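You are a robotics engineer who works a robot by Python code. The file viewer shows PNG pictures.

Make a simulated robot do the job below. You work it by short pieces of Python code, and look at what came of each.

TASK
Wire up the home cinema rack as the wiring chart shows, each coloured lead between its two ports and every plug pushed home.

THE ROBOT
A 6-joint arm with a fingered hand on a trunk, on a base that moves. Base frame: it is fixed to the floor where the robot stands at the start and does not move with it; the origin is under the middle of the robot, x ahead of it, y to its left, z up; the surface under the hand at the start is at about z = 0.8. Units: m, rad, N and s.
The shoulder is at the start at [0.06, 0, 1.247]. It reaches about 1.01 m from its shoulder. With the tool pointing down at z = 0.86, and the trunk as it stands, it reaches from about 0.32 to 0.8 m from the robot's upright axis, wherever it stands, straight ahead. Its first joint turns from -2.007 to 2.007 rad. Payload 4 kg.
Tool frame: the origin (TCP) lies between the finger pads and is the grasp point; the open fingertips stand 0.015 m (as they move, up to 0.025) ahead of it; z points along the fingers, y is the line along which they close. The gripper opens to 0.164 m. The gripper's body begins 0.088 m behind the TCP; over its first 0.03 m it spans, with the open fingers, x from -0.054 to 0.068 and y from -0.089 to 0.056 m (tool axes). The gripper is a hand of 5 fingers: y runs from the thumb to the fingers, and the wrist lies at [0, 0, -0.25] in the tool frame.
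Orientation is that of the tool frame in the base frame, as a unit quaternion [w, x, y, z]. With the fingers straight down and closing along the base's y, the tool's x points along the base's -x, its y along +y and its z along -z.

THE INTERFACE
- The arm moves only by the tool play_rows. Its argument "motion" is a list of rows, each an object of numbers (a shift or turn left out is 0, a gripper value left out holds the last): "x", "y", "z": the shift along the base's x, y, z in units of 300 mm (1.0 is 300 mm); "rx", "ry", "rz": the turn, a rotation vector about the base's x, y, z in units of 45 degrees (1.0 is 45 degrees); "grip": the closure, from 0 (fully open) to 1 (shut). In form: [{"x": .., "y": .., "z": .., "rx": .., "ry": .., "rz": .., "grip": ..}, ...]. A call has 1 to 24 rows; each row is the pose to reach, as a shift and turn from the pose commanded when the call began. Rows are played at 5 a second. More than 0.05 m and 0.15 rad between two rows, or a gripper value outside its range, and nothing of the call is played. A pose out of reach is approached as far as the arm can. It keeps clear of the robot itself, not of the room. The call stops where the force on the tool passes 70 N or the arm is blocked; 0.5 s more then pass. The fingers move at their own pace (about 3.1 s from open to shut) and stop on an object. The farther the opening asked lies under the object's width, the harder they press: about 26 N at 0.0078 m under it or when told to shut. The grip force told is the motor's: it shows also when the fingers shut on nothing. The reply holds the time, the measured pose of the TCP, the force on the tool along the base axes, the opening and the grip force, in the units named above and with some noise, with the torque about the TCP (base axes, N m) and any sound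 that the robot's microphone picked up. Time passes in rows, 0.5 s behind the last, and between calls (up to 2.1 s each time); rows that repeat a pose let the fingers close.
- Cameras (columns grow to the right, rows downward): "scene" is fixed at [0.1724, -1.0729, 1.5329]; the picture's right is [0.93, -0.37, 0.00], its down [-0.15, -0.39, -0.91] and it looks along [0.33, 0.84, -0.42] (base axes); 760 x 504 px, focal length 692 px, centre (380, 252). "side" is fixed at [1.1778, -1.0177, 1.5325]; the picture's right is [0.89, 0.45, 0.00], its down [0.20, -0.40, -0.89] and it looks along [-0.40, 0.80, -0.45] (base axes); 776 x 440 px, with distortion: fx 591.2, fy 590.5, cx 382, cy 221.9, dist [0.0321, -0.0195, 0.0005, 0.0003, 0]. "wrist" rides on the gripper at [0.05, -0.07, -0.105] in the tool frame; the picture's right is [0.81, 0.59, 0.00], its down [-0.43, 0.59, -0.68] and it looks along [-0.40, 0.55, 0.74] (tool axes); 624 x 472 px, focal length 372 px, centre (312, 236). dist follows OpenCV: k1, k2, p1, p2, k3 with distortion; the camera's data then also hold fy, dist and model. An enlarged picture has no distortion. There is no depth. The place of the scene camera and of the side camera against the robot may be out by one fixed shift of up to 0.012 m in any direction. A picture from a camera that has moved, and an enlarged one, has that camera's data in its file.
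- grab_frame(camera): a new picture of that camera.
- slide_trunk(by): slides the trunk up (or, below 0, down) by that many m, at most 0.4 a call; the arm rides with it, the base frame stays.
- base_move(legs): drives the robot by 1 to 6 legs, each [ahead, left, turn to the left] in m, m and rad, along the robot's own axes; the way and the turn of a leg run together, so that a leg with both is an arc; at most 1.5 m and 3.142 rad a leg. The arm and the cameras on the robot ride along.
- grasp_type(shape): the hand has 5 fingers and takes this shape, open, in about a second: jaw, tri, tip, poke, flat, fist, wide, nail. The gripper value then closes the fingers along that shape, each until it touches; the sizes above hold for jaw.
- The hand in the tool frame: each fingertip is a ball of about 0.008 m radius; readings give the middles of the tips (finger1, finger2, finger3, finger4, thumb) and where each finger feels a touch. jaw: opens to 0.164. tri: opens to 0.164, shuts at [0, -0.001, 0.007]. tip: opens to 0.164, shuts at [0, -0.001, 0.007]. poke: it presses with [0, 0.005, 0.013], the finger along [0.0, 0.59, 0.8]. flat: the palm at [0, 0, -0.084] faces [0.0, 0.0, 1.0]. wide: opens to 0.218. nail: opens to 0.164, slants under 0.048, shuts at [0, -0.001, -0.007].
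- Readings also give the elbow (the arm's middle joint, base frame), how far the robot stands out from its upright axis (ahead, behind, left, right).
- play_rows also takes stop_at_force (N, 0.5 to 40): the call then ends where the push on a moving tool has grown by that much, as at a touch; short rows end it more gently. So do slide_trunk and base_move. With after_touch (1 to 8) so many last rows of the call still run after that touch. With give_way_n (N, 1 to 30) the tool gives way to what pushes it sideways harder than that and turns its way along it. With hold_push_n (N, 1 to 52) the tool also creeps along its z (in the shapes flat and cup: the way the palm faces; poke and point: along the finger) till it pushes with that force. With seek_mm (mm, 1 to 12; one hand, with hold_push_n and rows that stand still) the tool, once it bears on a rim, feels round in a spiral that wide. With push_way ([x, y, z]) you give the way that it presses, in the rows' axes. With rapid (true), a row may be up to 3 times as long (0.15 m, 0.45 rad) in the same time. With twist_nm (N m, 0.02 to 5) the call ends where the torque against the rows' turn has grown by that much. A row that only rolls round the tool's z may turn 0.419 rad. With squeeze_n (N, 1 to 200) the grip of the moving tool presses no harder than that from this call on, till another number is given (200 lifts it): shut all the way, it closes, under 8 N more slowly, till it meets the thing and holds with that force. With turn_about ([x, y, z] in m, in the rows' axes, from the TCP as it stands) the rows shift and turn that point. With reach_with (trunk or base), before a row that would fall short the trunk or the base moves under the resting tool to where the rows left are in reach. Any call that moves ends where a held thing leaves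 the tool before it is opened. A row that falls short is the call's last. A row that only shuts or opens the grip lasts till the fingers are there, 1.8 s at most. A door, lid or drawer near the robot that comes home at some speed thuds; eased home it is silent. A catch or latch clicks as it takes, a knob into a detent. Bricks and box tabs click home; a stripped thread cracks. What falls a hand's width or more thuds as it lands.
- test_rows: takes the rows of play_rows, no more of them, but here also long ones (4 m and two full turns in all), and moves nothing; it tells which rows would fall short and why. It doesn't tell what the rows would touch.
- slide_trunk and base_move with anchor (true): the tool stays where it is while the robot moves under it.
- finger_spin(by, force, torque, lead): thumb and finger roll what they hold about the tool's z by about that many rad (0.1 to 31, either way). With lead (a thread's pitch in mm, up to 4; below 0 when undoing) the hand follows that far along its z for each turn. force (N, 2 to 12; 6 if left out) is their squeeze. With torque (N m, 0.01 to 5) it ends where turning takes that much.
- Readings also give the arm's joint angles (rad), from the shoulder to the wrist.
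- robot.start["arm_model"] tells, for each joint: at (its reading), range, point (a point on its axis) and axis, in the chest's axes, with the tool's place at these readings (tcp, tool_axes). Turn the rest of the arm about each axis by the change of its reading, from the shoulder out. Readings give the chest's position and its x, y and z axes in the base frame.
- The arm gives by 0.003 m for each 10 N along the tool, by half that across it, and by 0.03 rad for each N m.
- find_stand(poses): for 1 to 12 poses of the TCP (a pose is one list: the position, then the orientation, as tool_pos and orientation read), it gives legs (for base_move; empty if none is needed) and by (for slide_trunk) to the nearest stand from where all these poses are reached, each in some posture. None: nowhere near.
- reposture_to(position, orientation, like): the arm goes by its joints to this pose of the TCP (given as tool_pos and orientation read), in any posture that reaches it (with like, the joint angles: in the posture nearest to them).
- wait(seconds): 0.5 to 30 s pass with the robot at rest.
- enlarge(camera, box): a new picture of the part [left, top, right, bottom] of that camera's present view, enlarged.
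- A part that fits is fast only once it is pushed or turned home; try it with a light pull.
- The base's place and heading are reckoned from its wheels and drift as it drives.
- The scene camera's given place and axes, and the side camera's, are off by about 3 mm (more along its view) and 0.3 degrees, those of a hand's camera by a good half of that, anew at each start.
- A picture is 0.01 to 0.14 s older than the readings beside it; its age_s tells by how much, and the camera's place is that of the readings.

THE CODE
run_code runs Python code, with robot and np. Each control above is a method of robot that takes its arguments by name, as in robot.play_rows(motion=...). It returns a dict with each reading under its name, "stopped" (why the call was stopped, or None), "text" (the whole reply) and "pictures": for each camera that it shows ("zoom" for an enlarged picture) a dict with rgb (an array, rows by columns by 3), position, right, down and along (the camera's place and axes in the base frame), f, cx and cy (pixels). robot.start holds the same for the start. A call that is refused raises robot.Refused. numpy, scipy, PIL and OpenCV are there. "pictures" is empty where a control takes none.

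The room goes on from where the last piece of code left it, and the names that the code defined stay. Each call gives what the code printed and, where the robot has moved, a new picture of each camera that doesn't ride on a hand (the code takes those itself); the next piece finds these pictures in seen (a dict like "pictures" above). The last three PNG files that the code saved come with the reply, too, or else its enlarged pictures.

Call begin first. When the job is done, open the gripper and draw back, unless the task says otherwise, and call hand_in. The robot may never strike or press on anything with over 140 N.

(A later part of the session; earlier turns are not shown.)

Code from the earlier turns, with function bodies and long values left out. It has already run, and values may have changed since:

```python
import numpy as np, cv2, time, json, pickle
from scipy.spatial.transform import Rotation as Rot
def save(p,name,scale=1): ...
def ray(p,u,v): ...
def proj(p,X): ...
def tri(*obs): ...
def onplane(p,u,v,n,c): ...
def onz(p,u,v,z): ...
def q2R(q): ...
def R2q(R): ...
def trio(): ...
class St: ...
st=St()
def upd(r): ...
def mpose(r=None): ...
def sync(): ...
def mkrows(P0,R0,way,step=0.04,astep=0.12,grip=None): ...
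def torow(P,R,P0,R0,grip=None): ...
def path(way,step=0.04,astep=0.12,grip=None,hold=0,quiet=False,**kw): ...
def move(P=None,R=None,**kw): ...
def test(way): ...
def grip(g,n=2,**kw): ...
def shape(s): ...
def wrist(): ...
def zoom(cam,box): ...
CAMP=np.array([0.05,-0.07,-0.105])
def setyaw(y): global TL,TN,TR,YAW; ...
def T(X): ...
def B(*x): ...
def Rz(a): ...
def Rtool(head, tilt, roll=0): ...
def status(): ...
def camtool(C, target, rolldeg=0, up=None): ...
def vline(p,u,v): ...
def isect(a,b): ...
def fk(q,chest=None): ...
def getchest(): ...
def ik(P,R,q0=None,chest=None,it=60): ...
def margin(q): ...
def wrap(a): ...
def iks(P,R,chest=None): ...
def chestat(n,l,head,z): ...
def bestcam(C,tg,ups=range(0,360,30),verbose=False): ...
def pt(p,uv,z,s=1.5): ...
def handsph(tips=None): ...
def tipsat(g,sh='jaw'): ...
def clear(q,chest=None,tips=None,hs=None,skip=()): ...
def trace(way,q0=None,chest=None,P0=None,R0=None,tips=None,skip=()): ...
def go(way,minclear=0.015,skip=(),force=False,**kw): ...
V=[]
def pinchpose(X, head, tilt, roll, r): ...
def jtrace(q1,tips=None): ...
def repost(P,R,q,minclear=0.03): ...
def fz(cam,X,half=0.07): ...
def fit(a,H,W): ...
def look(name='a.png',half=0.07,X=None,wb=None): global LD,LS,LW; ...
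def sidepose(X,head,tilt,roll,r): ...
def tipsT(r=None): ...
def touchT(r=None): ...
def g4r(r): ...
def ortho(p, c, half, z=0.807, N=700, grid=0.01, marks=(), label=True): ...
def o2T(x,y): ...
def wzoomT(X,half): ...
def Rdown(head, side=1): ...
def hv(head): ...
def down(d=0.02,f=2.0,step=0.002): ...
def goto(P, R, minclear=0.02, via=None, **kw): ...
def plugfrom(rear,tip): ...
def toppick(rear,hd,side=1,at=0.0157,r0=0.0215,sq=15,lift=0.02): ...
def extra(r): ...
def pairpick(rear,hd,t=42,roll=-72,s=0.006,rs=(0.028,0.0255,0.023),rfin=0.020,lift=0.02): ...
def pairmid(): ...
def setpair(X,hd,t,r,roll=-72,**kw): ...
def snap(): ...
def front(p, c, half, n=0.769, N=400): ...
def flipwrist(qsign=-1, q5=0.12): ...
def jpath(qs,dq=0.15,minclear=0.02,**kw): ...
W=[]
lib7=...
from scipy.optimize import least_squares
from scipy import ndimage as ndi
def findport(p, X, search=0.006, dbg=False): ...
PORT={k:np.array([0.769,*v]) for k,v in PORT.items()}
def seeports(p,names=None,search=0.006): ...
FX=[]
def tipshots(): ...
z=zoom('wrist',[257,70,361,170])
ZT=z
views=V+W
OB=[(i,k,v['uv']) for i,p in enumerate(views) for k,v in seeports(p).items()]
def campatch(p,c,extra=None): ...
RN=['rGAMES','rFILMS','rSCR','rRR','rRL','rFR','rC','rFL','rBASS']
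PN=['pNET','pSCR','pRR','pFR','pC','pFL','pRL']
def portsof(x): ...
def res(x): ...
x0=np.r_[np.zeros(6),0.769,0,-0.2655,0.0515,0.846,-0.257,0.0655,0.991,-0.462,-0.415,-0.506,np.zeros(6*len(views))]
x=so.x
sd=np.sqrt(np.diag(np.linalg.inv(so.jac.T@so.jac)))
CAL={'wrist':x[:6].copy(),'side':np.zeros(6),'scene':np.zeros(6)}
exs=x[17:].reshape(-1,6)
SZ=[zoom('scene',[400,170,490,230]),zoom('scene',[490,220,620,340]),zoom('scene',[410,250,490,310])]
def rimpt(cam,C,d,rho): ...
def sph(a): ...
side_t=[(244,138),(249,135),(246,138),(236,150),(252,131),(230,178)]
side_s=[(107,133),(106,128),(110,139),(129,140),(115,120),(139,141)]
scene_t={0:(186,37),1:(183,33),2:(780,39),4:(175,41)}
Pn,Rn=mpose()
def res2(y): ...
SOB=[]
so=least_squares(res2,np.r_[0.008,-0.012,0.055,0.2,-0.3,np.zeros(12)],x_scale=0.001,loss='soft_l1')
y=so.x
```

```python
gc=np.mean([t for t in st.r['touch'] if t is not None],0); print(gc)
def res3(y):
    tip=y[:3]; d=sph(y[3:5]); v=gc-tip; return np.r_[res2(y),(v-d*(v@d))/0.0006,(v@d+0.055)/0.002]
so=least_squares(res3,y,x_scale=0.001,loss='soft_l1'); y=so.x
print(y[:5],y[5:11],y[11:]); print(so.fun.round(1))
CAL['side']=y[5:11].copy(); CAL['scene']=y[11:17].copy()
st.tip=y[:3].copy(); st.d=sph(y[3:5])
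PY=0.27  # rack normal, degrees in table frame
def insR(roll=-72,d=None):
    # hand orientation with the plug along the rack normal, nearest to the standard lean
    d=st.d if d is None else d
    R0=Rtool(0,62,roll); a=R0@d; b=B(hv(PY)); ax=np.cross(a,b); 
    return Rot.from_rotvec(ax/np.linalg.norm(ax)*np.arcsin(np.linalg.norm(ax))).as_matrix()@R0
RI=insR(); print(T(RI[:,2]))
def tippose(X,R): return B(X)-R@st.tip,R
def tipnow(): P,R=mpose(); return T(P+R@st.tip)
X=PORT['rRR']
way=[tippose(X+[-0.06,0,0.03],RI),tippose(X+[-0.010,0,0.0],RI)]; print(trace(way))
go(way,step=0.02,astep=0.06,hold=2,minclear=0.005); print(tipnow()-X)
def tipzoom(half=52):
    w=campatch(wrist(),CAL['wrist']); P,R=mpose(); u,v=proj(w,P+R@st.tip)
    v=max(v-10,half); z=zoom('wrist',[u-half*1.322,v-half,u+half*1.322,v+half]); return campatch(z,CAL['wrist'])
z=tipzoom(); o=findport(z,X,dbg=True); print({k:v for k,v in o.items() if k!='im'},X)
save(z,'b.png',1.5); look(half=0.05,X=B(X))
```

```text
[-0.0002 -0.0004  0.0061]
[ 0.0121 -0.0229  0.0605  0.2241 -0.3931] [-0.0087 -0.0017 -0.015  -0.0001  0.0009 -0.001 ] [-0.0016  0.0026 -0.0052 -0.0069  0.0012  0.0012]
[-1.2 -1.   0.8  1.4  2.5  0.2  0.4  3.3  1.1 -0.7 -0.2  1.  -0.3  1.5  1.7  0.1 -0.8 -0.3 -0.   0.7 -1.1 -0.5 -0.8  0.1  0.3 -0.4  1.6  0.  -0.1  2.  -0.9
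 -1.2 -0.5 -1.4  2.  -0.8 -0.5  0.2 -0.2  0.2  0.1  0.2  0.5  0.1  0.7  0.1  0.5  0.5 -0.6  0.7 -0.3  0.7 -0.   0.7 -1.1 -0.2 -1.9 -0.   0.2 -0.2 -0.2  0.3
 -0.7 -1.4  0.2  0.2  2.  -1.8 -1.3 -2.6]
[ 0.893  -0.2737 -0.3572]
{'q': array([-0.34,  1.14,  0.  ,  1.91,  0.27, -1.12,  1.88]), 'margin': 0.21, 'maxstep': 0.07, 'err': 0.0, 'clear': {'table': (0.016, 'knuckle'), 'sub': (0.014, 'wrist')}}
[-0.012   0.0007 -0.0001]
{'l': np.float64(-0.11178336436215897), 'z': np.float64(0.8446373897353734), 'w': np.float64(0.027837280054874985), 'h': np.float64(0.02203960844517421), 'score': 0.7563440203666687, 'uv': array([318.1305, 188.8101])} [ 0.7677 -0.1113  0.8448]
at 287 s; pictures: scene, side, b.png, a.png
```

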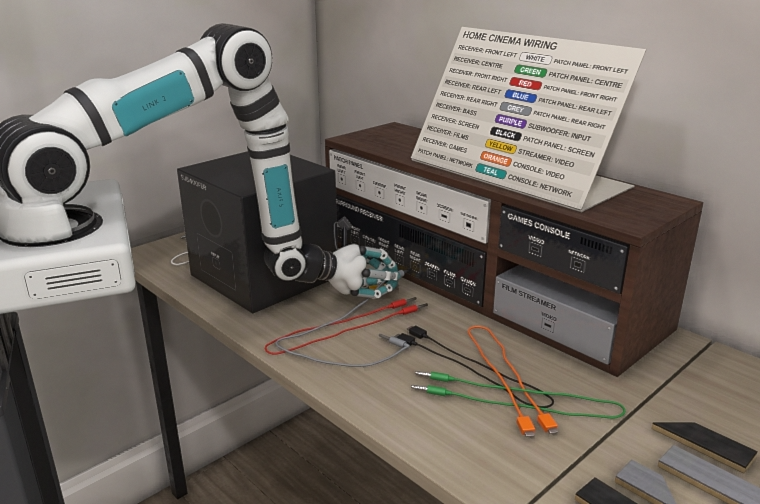

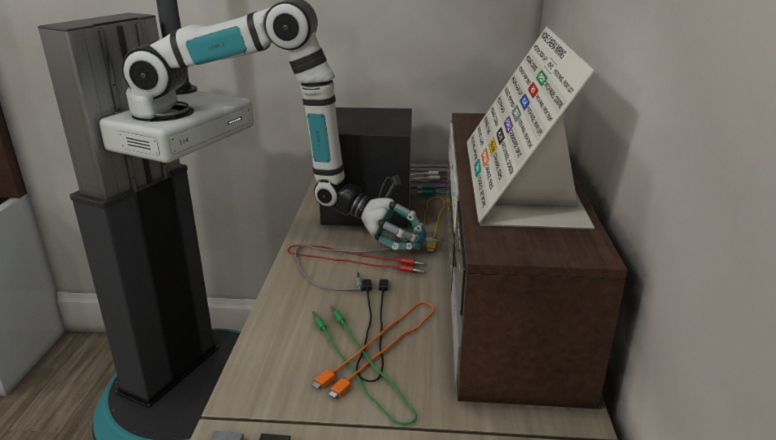

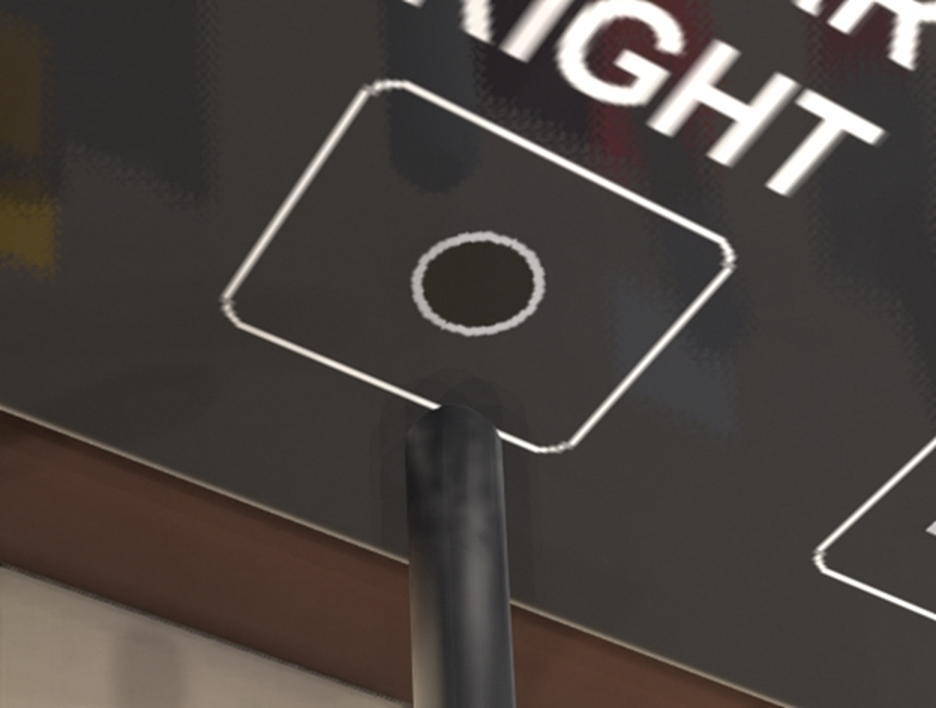

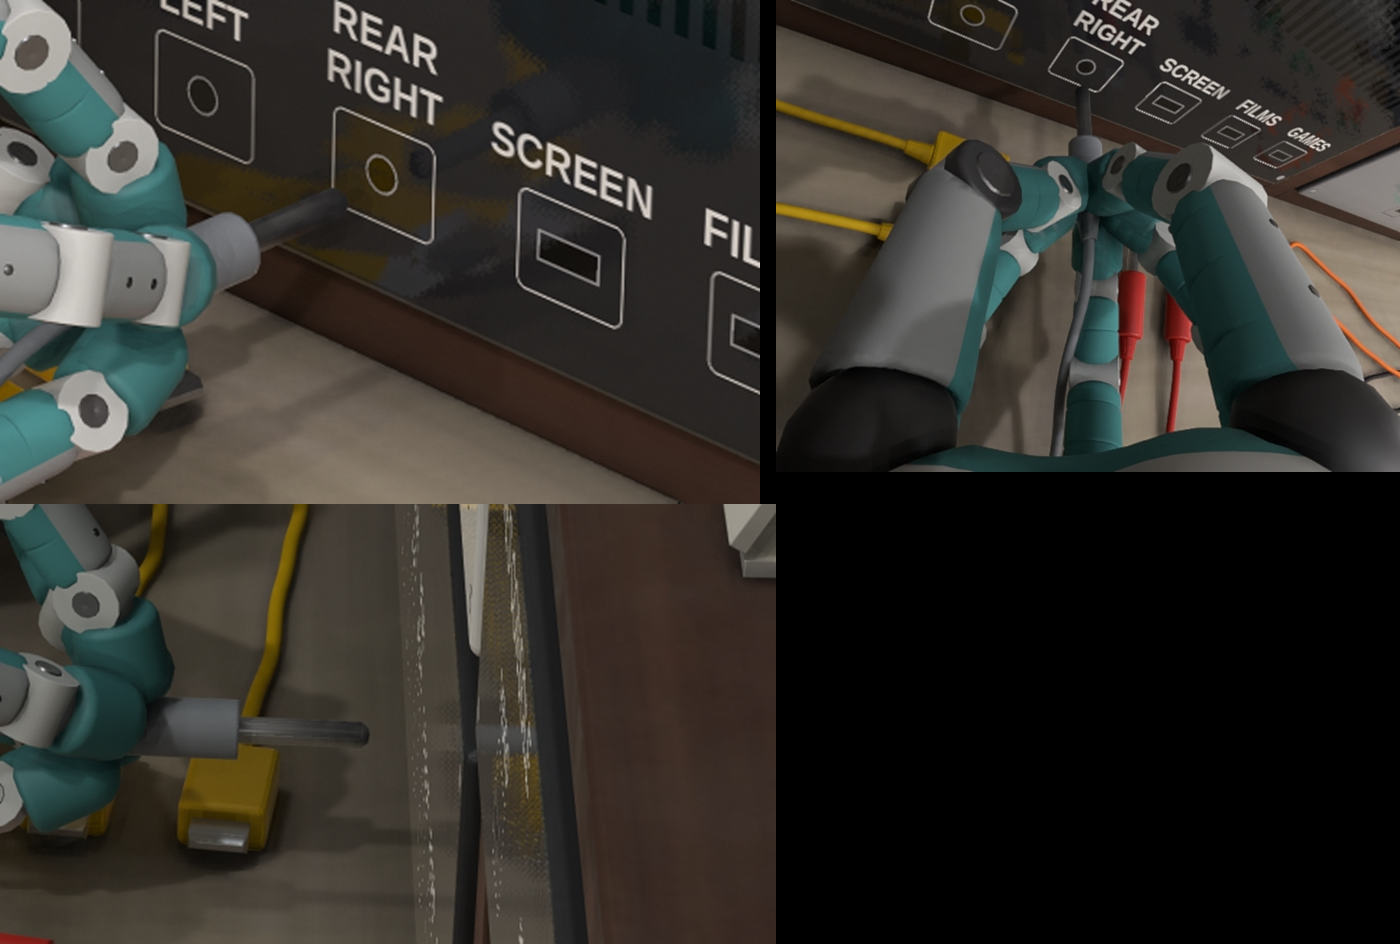

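```python
NV=B(hv(PY))
move(st.P+B(0,-0.0012,0)+NV*0.006,hold=1)
print(tipnow()-X)
r=move(st.P+NV*0.014,step=0.001,stop_at_force=2.0); print(tipnow()-X,T(r['force']))
z=tipzoom(); o=findport(z,X); print(o); save(z,'b.png',1.5); look(half=0.04,X=B(X))
```

```text
[-0.0052 -0.0014 -0.    ]
  > ["stopped in row 7: the force on the tool changed by as much as was asked; the commanded pose now lies on the row's line, as far along as the tool got"]
  STOPPED stopped in row 7: the force on the tool changed by as much as was asked; the commanded pose now lies on the row's line, as far along as the tool got
[-0.     -0.0014  0.0007] [-0.3905 -0.1658 -0.6   ]
{'l': np.float64(-0.11297472519752541), 'z': np.float64(0.8446883317882393), 'w': np.float64(0.027819408352141733), 'h': np.float64(0.022031105569882265), 'score': 0.48038753867149353, 'uv': array([309.7477, 289.0011])}
at 290 s; pictures: scene, side, b.png, a.png
```

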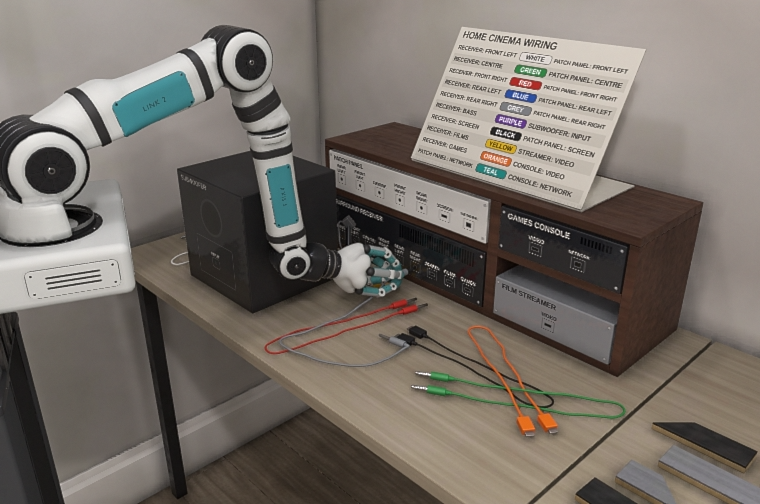

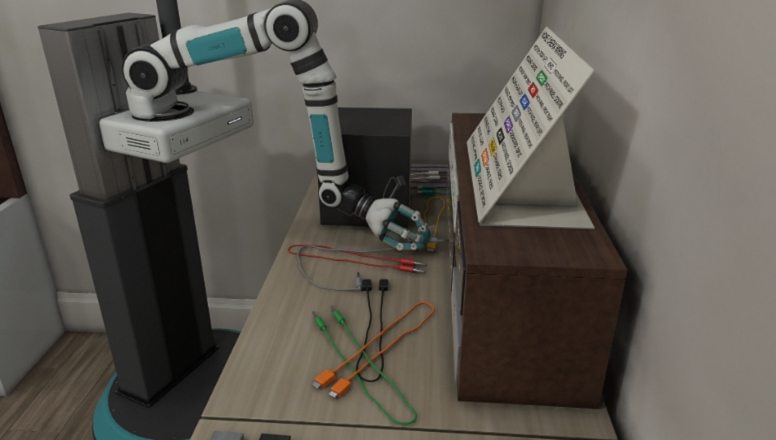

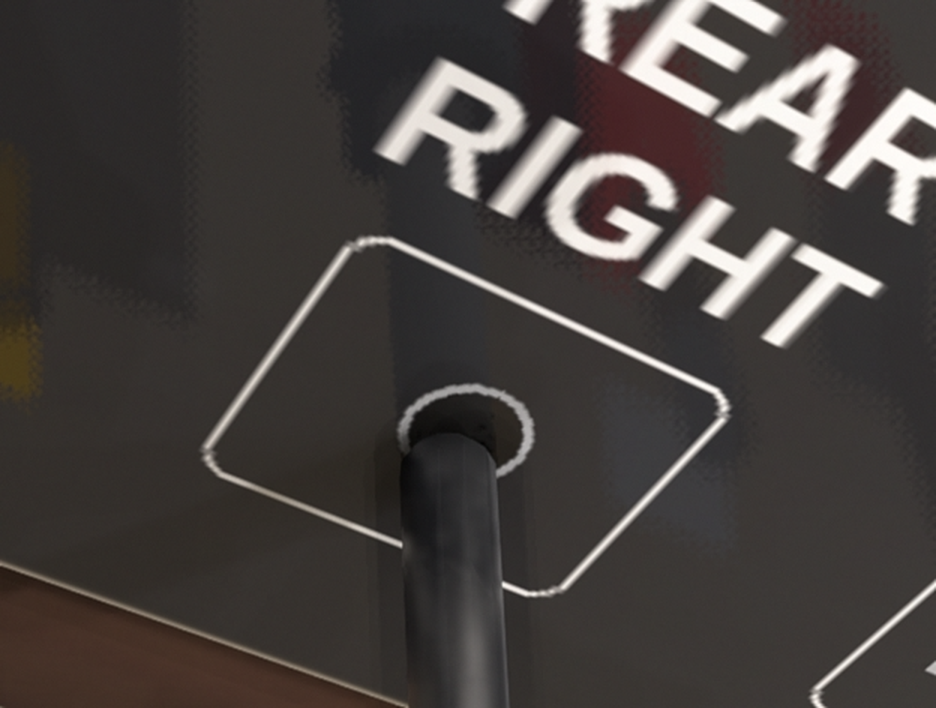

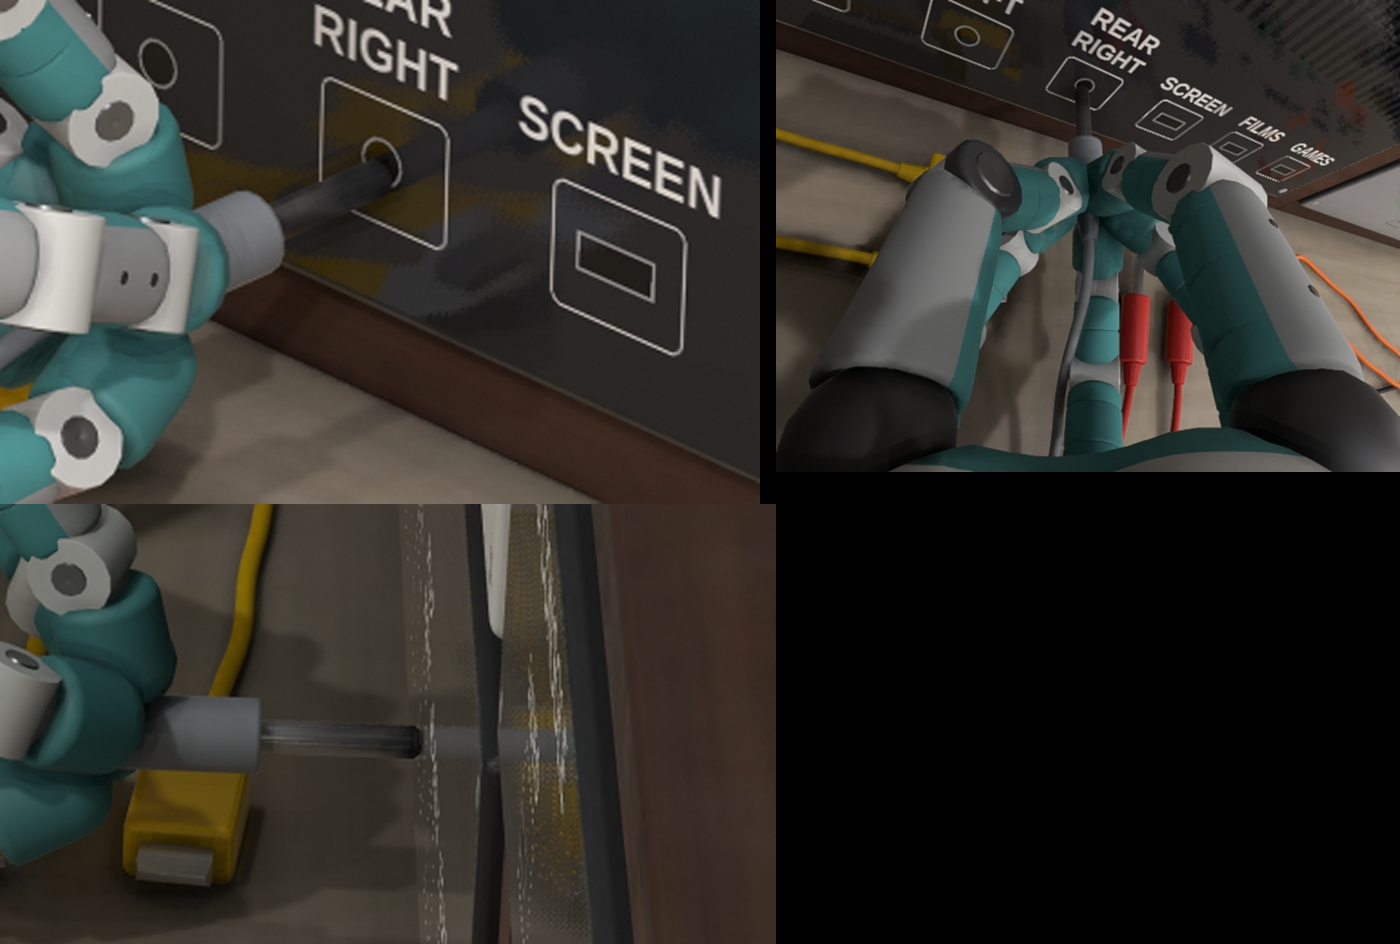

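```python
move(st.P-NV*0.003+[0,0,0.0017],hold=1)
r=move(st.P+NV*0.012,step=0.001,stop_at_force=4.0); print(tipnow()-X,T(r['force']))
z=tipzoom(); save(z,'b.png',1.5); look(half=0.04,X=B(X))
```

```text
[ 0.0093 -0.001   0.0007] [-1.2035  1.0255 -0.1   ]
at 293 s; pictures: scene, side, b.png, a.png
```

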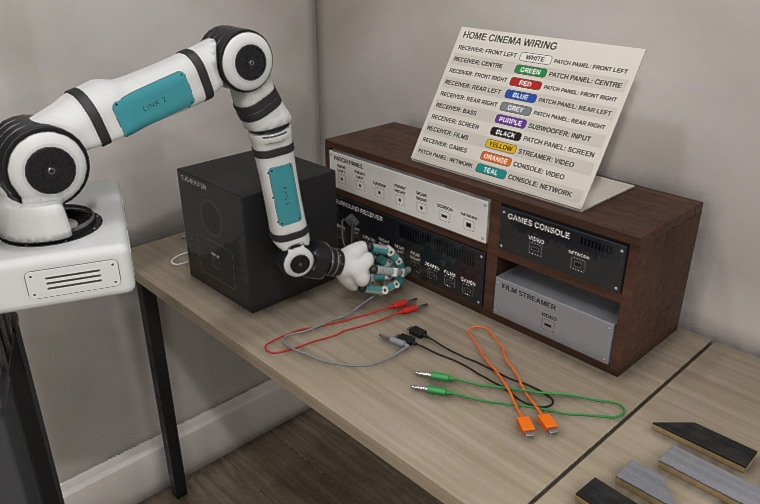

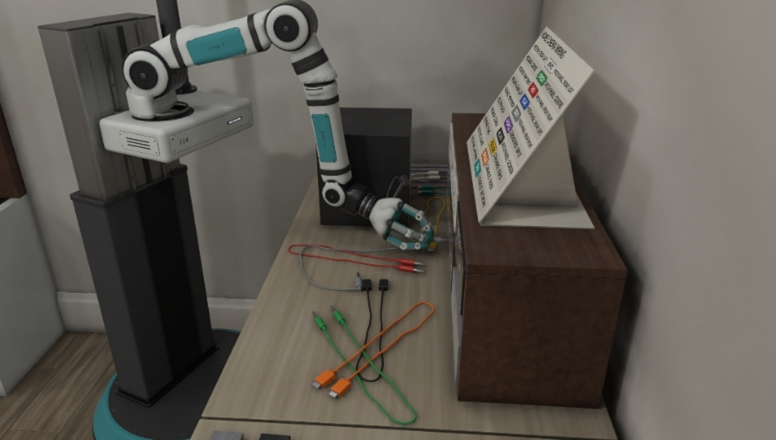

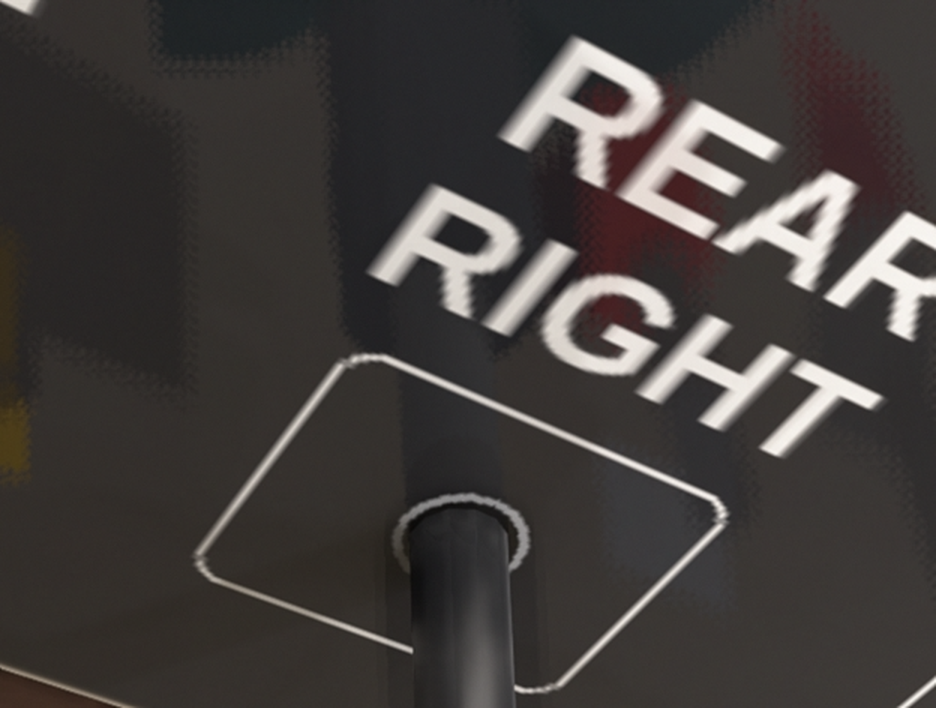

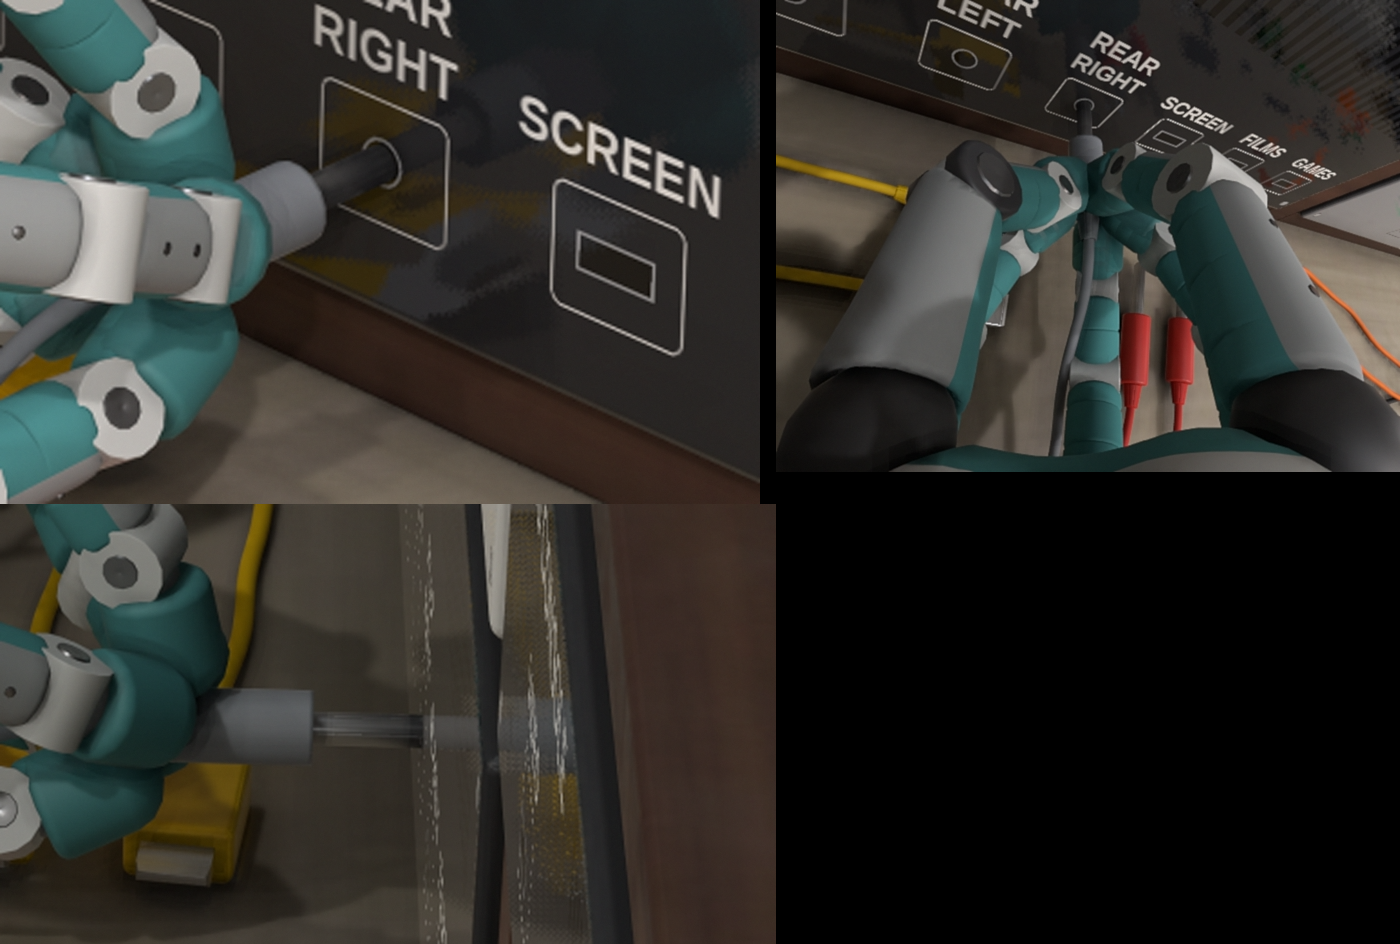

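```python
def pushlog(X,dmax,step=0.002,fmax=22):
    for i in range(40):
        r=move(st.P+NV*step,hold=2,quiet=True); F=T(r['mean force']); e=tipnow()-X
        print(np.round(e*1000,1),F.round(1),extra(r))
        if -F[0]>fmax or e[0]>dmax or r['stopped']: break
pushlog(X,0.034,fmax=14)
look(half=0.04,X=B(X))
```

```text
[10.7 -0.1  1.1] [-2.6  0.5  1.2] []
[12.7 -0.   2.6] [-3.2  0.1  1. ] []
[13.6 -0.7  0.8] [-2.8  0.2  1.2] []
[16.   0.1  1.6] [-2.6 -0.6  1.6] []
[17.6 -1.1  1.7] [-5.1 -0.4  2.2] []
[18.7 -1.2  1.7] [-8.7 -0.5  2.7] []
[18.5  0.8  2. ] [-10.8  -0.5   3.8] []
[18.9  0.7  1.9] [-12.9  -0.3   4.1] []
[24.6 -0.1  1.4] [-10.9  -1.    4.4] []
[25.1  0.1  1.3] [-10.5  -0.6   3.5] []
[27.9 -0.4  1.7] [-10.   -0.3   3.6] ['heard: snap']
[29.3 -0.2  1.4] [-10.3  -1.1   4.1] []
[29.4 -0.1  1.4] [-13.2  -1.    4.3] []
[29.5 -0.4  1.6] [-15.8  -0.8   5.1] []
at 304 s; pictures: scene, side, a.png
```

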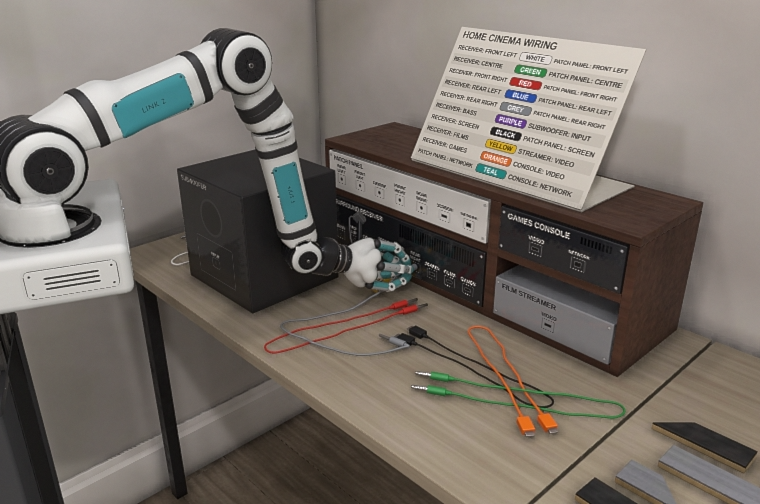

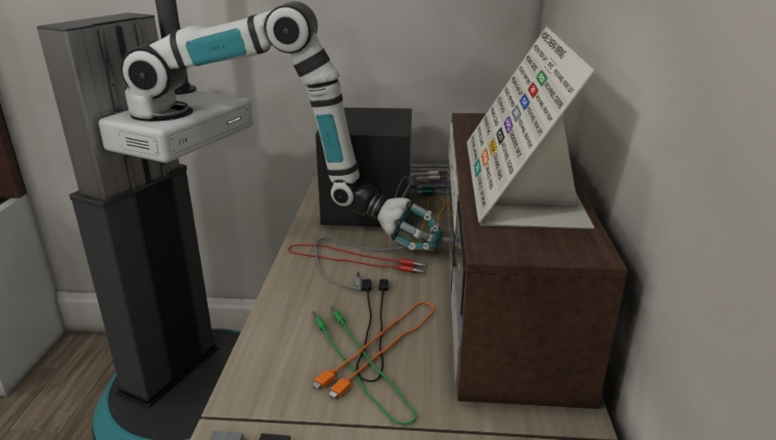

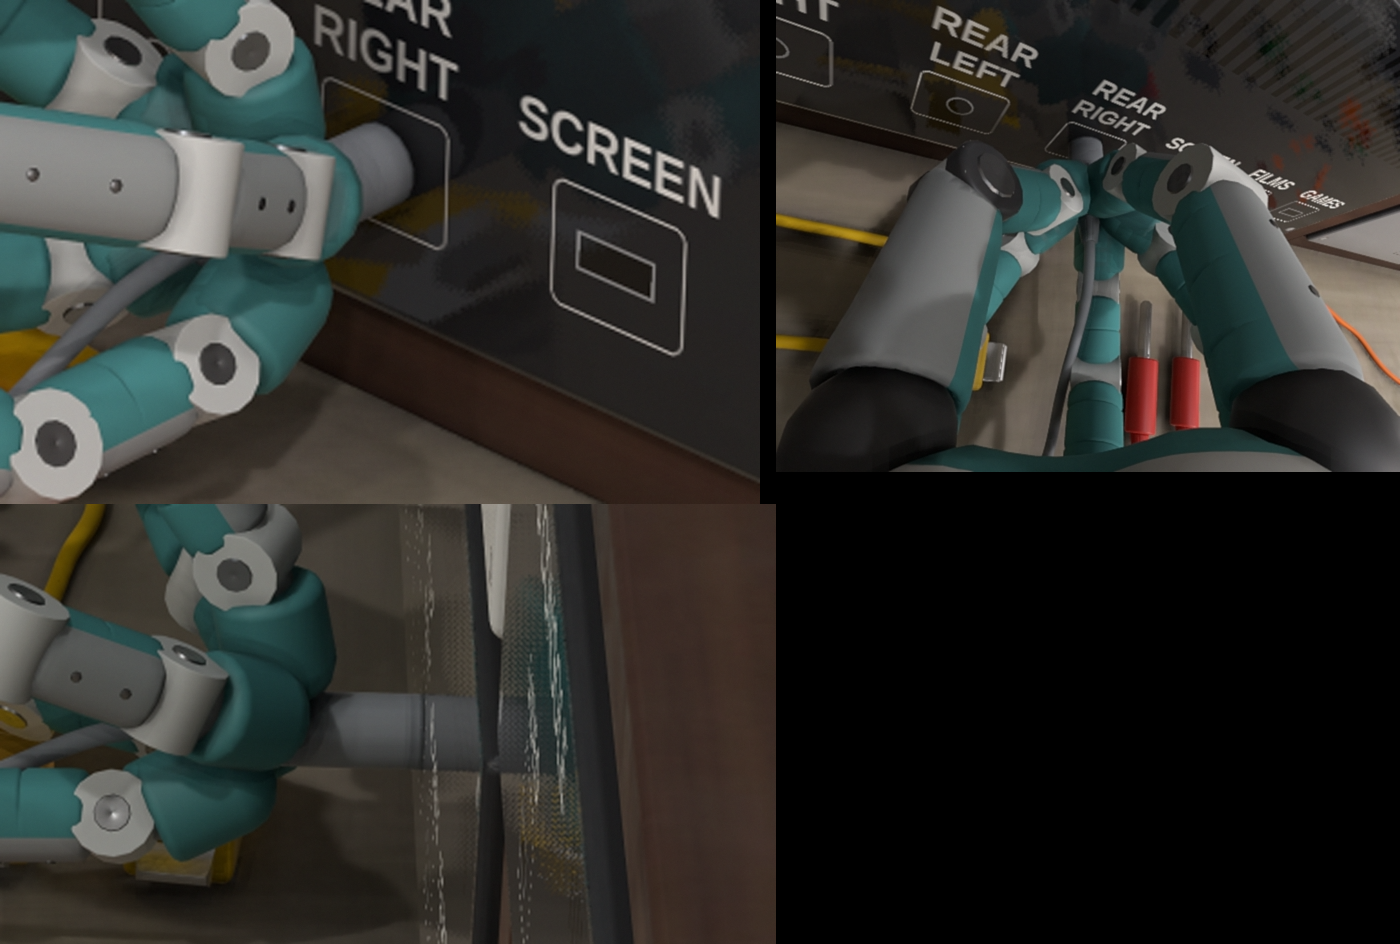

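```python
def unload(target=0.0,n=4):
    for i in range(n):
        r=upd(robot.wait(seconds=0.6)); F=np.array(r['mean force'] if 'mean force' in r else r['force'])-NV*target
        if np.linalg.norm(F)<0.9: break
        move(st.P+F/1800,quiet=True)
    return T(F+NV*target)
def release(r1=0.0205,back=0.016):
    upd(robot.play_rows(motion=[{'grip':g4r(r1)}]*2,squeeze_n=200)); sync()
    r=move(st.P-NV*back,step=0.004,stop_at_force=5); 
    grip(g4r(max(r1+0.003,0.026)),2)
    r=move(st.P-NV*0.035+[0,0,0.05],step=0.006,stop_at_force=5); print('released',r['stopped'],touchT())
print(unload(),tipnow()-X); print(unload(2.5),tipnow()-X); print(unload(),tipnow()-X)
release(); look(half=0.06,X=B(X))
```

```text
[-0.1306 -0.163   0.45  ] [ 0.0302 -0.0008  0.0021]
[2.4813 0.1084 0.76  ] [ 0.0302 -0.0007  0.0021]
[ 0.474  -0.9357 -1.22  ] [ 0.0301 -0.0006  0.0024]
released None {}
at 319 s; pictures: scene, side, a.png
```

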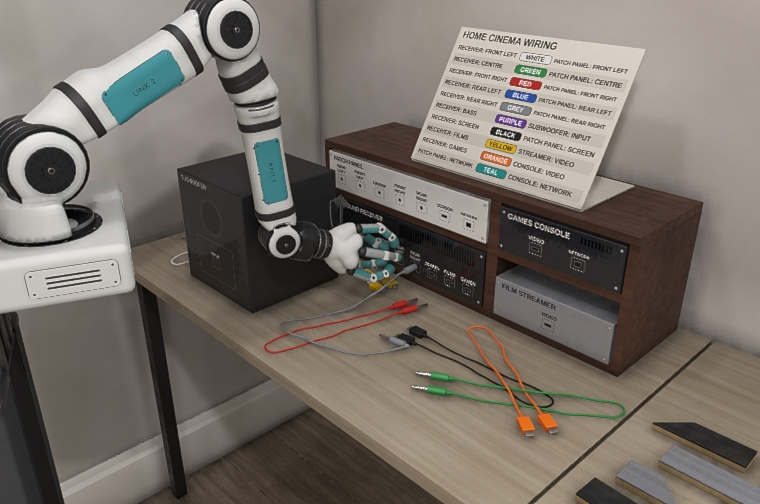

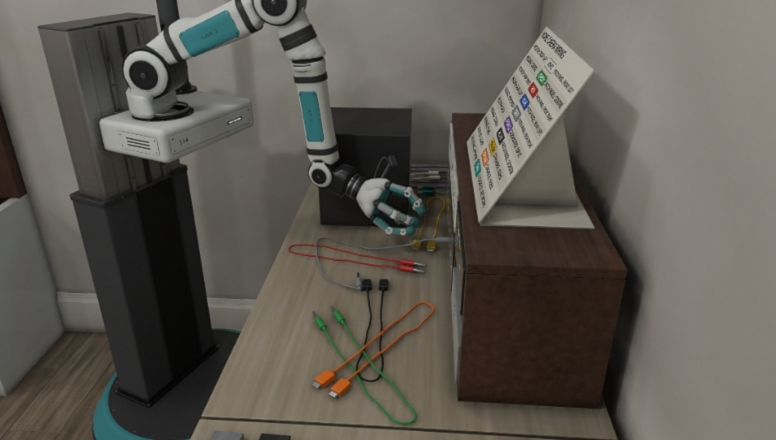

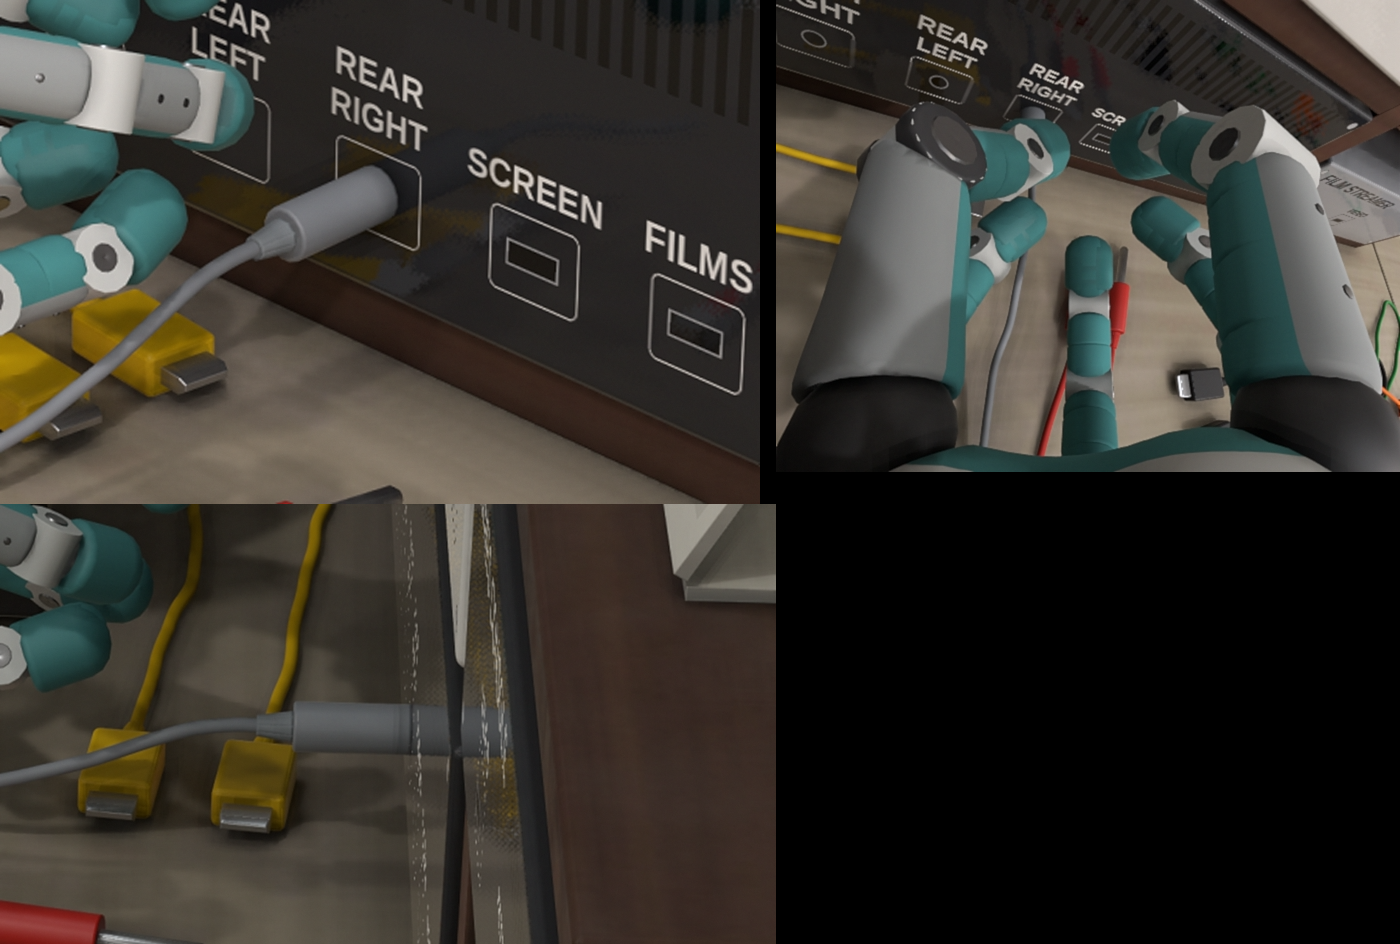

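```python
go([(B(0.58,-0.14,0.97),Rtool(0,55,-72))],step=0.03)
grip(1.0,3,squeeze_n=5)
for roll in [-144,180,144,108]:
    R=Rtool(75,45,roll); P=B(0.55,0.0,0.875)
    print(roll,trace([(B(0.55,-0.08,0.92),R),(P,R)]),iks(P,R))
```

```text
-144 {'q': array([-0.06,  0.89,  0.  ,  1.91, -1.95, -0.86,  1.09]), 'margin': 0.19, 'maxstep': 0.05, 'err': 0.0, 'clear': {'table': (0.054, 'tip'), 'sub': (0.013, 'tip')}} [(0.55, array([-0.06,  0.89,  0.  ,  1.91, -1.95, -0.86,  1.09])), (0.55, array([-0.06,  0.89,  0.  ,  1.91,  1.2 ,  0.86, -2.05]))]
180 {'q': array([-0.06,  0.89,  0.  ,  1.91, -1.95, -0.86,  0.46]), 'margin': 0.19, 'maxstep': 0.05, 'err': 0.0, 'clear': {'table': (0.054, 'tip'), 'sub': (0.014, 'tip')}} [(0.55, array([-0.06,  0.89,  0.  ,  1.91, -1.95, -0.86,  0.46])), (0.32, array([-0.06,  0.89,  0.  ,  1.91,  1.2 ,  0.86, -2.68]))]
144 {'q': array([-0.06,  0.89,  0.  ,  1.91, -1.95, -0.86,  6.12]), 'margin': -3.22, 'maxstep': 0.4, 'err': 0.0, 'clear': {'table': (0.055, 'tip'), 'sub': (0.014, 'tip')}} [(0.55, array([-0.06,  0.89,  0.  ,  1.91, -1.95, -0.86, -0.17])), (0.03, array([-0.06,  0.89,  0.  ,  1.91,  1.2 ,  0.86,  2.97]))]
108 {'q': array([-0.06,  0.89,  0.  ,  1.91, -1.95, -0.86,  5.49]), 'margin': -2.59, 'maxstep': 0.22, 'err': 0.0, 'clear': {'table': (0.053, 'knuckle'), 'sub': (0.013, 'tip')}} [(0.55, array([-0.06,  0.89,  0.  ,  1.91, -1.95, -0.86, -0.8 ])), (0.55, array([-0.06,  0.89,  0.  ,  1.91,  1.2 ,  0.86,  2.35]))]
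at 322 s; pictures: scene, side
```

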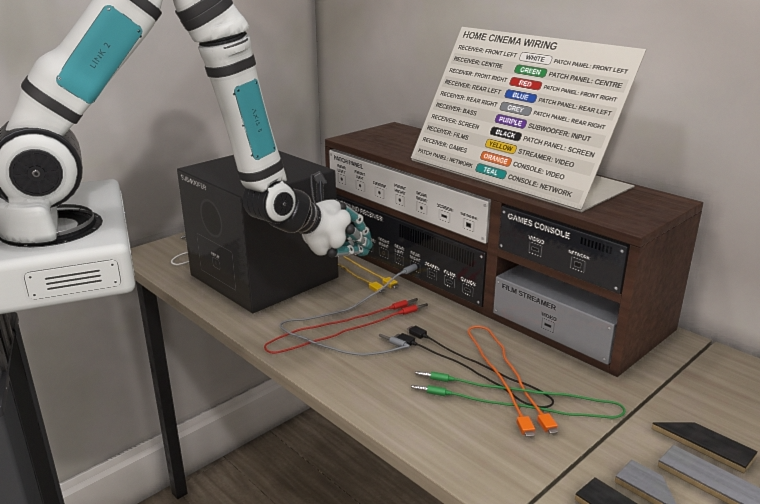

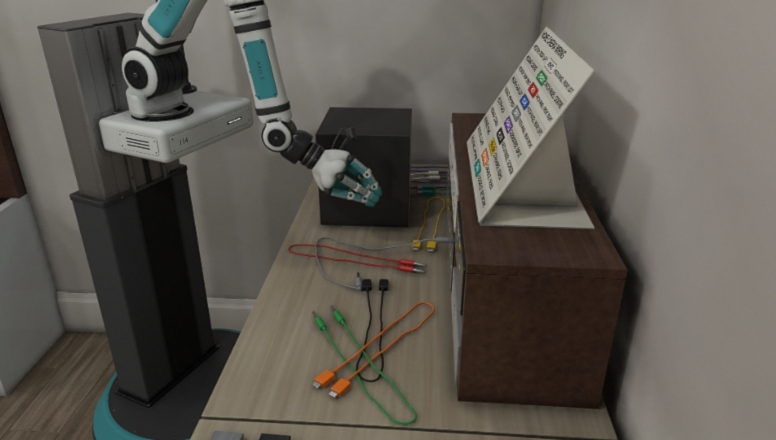

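```python
R=Rtool(75,45,-144)
go([(B(0.50,-0.08,0.92),R),(B(0.465,0.0,0.875),R)],minclear=0.005,hold=1)
SUB0=zoom('scene',[170,140,345,320]); SUB0d=zoom('side',[300,95,430,235])
LV=B(0,1,0)
r=move(st.P+LV*0.04,step=0.003,stop_at_force=3); print(T(mpose()[0]),touchT()); p0=T(mpose()[0])
for i in range(9):
    r=move(st.P+LV*0.002,hold=2,quiet=True); F=T(r['mean force']); print(((T(mpose()[0])-p0)*1000).round(1),F.round(1),extra(r))
    if -F[1]>28 or T(mpose()[0])[1]-p0[1]>0.005: break
r=move(st.P-LV*0.05,step=0.01); sync()
z=zoom('scene',[170,140,345,320]); save(np.hstack([SUB0['rgb'],z['rgb']]),'a.png')
```

```text
> ["stopped in row 3: the force on the tool changed by as much as was asked; the commanded pose now lies on the row's line, as far along as the tool got"]
  STOPPED stopped in row 3: the force on the tool changed by as much as was asked; the commanded pose now lies on the row's line, as far along as the tool got
[0.4631 0.0047 0.8755] {}
[0.7 0.8 1.2] [-0.5 -3.8 -0.2] []
[1.  1.2 1.4] [-0.7 -6.2 -0.4] []
[0.6 1.9 1.7] [-0.5 -8.8  1.7] []
[0.8 2.4 2. ] [ -1.  -12.2   1.7] []
[1.8 3.1 1.4] [ -2.  -15.    2.8] []
[1.8 3.5 1.8] [ -1.2 -19.2   1.8] []
[2.1 2.9 1.9] [ -0.8 -23.1   2.9] []
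[1.4 5.1 2.5] [ -2.2 -28.1   3.5] []
at 339 s; pictures: scene, side, a.png
```

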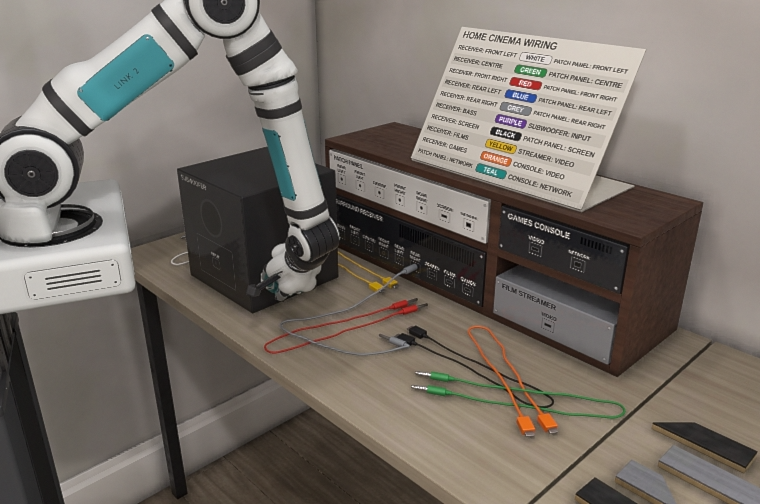

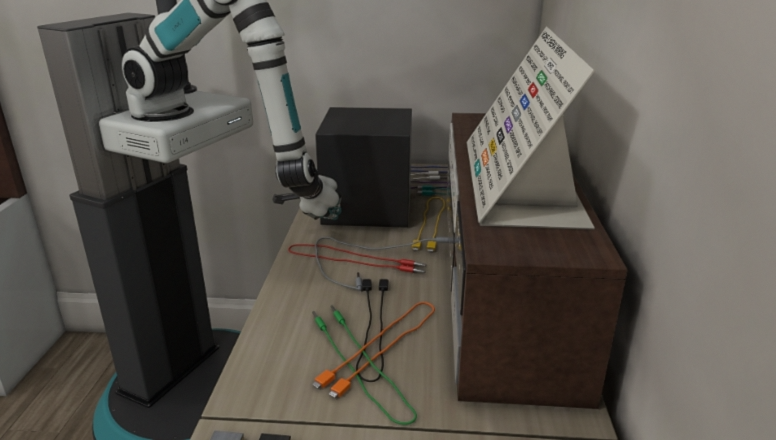

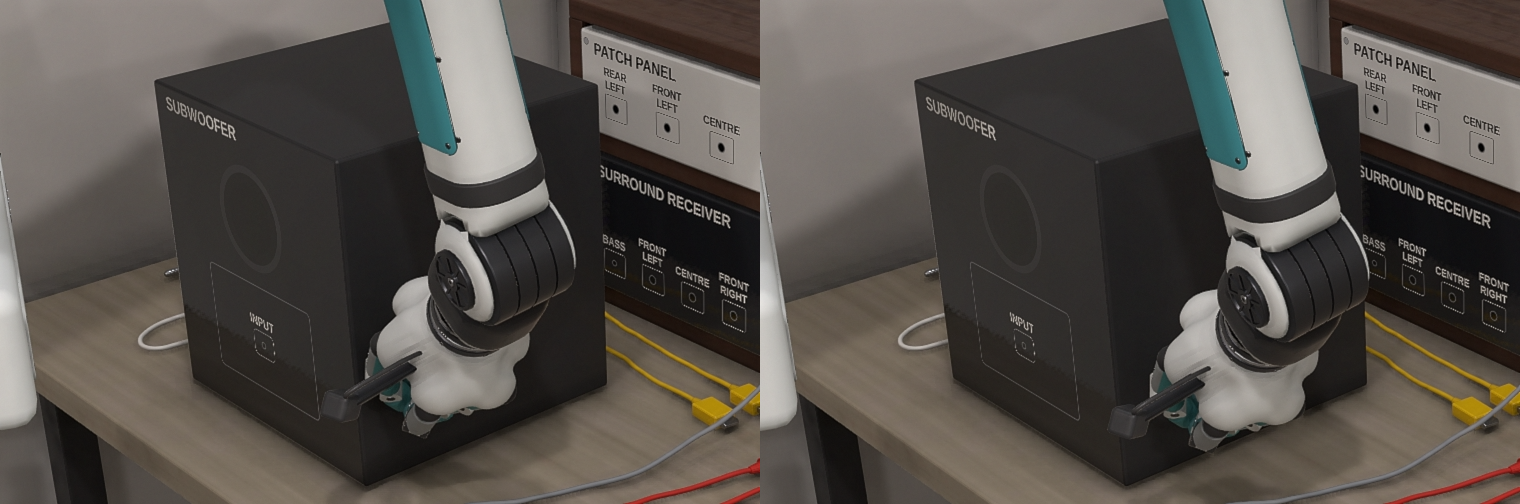

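```python
def shift(a,b,box):
    x0,y0,x1,y1=box; A=cv2.cvtColor(a[y0:y1,x0:x1],cv2.COLOR_RGB2GRAY).astype(np.float32); Bq=cv2.cvtColor(b[y0:y1,x0:x1],cv2.COLOR_RGB2GRAY).astype(np.float32)
    M=np.eye(2,3,dtype=np.float32); cc,M=cv2.findTransformECC(A,Bq,M,cv2.MOTION_TRANSLATION); return M[:,2],round(cc,3)
for nm,box in [('input',(235,300,295,375)),('label',(158,88,245,148)),('patch',(590,35,740,150))]: print(nm,shift(SUB0['rgb'],z['rgb'],box))
go([(B(0.50,-0.20,1.05),R)],step=0.03)
sz=campatch(zoom('scene',[170,140,345,320]),CAL['scene']); dz=campatch(zoom('side',[300,95,470,235]),CAL['side'])
save(sz,'a.png',1.5); save(dz,'b.png',1.5)
```

```text
input (array([-0.0019,  0.018 ], dtype=float32), 0.999)
label (array([0.1241, 0.0398], dtype=float32), 0.981)
patch (array([ 0.028 , -0.0076], dtype=float32), 0.997)
at 344 s; pictures: scene, side, a.png, b.png
```

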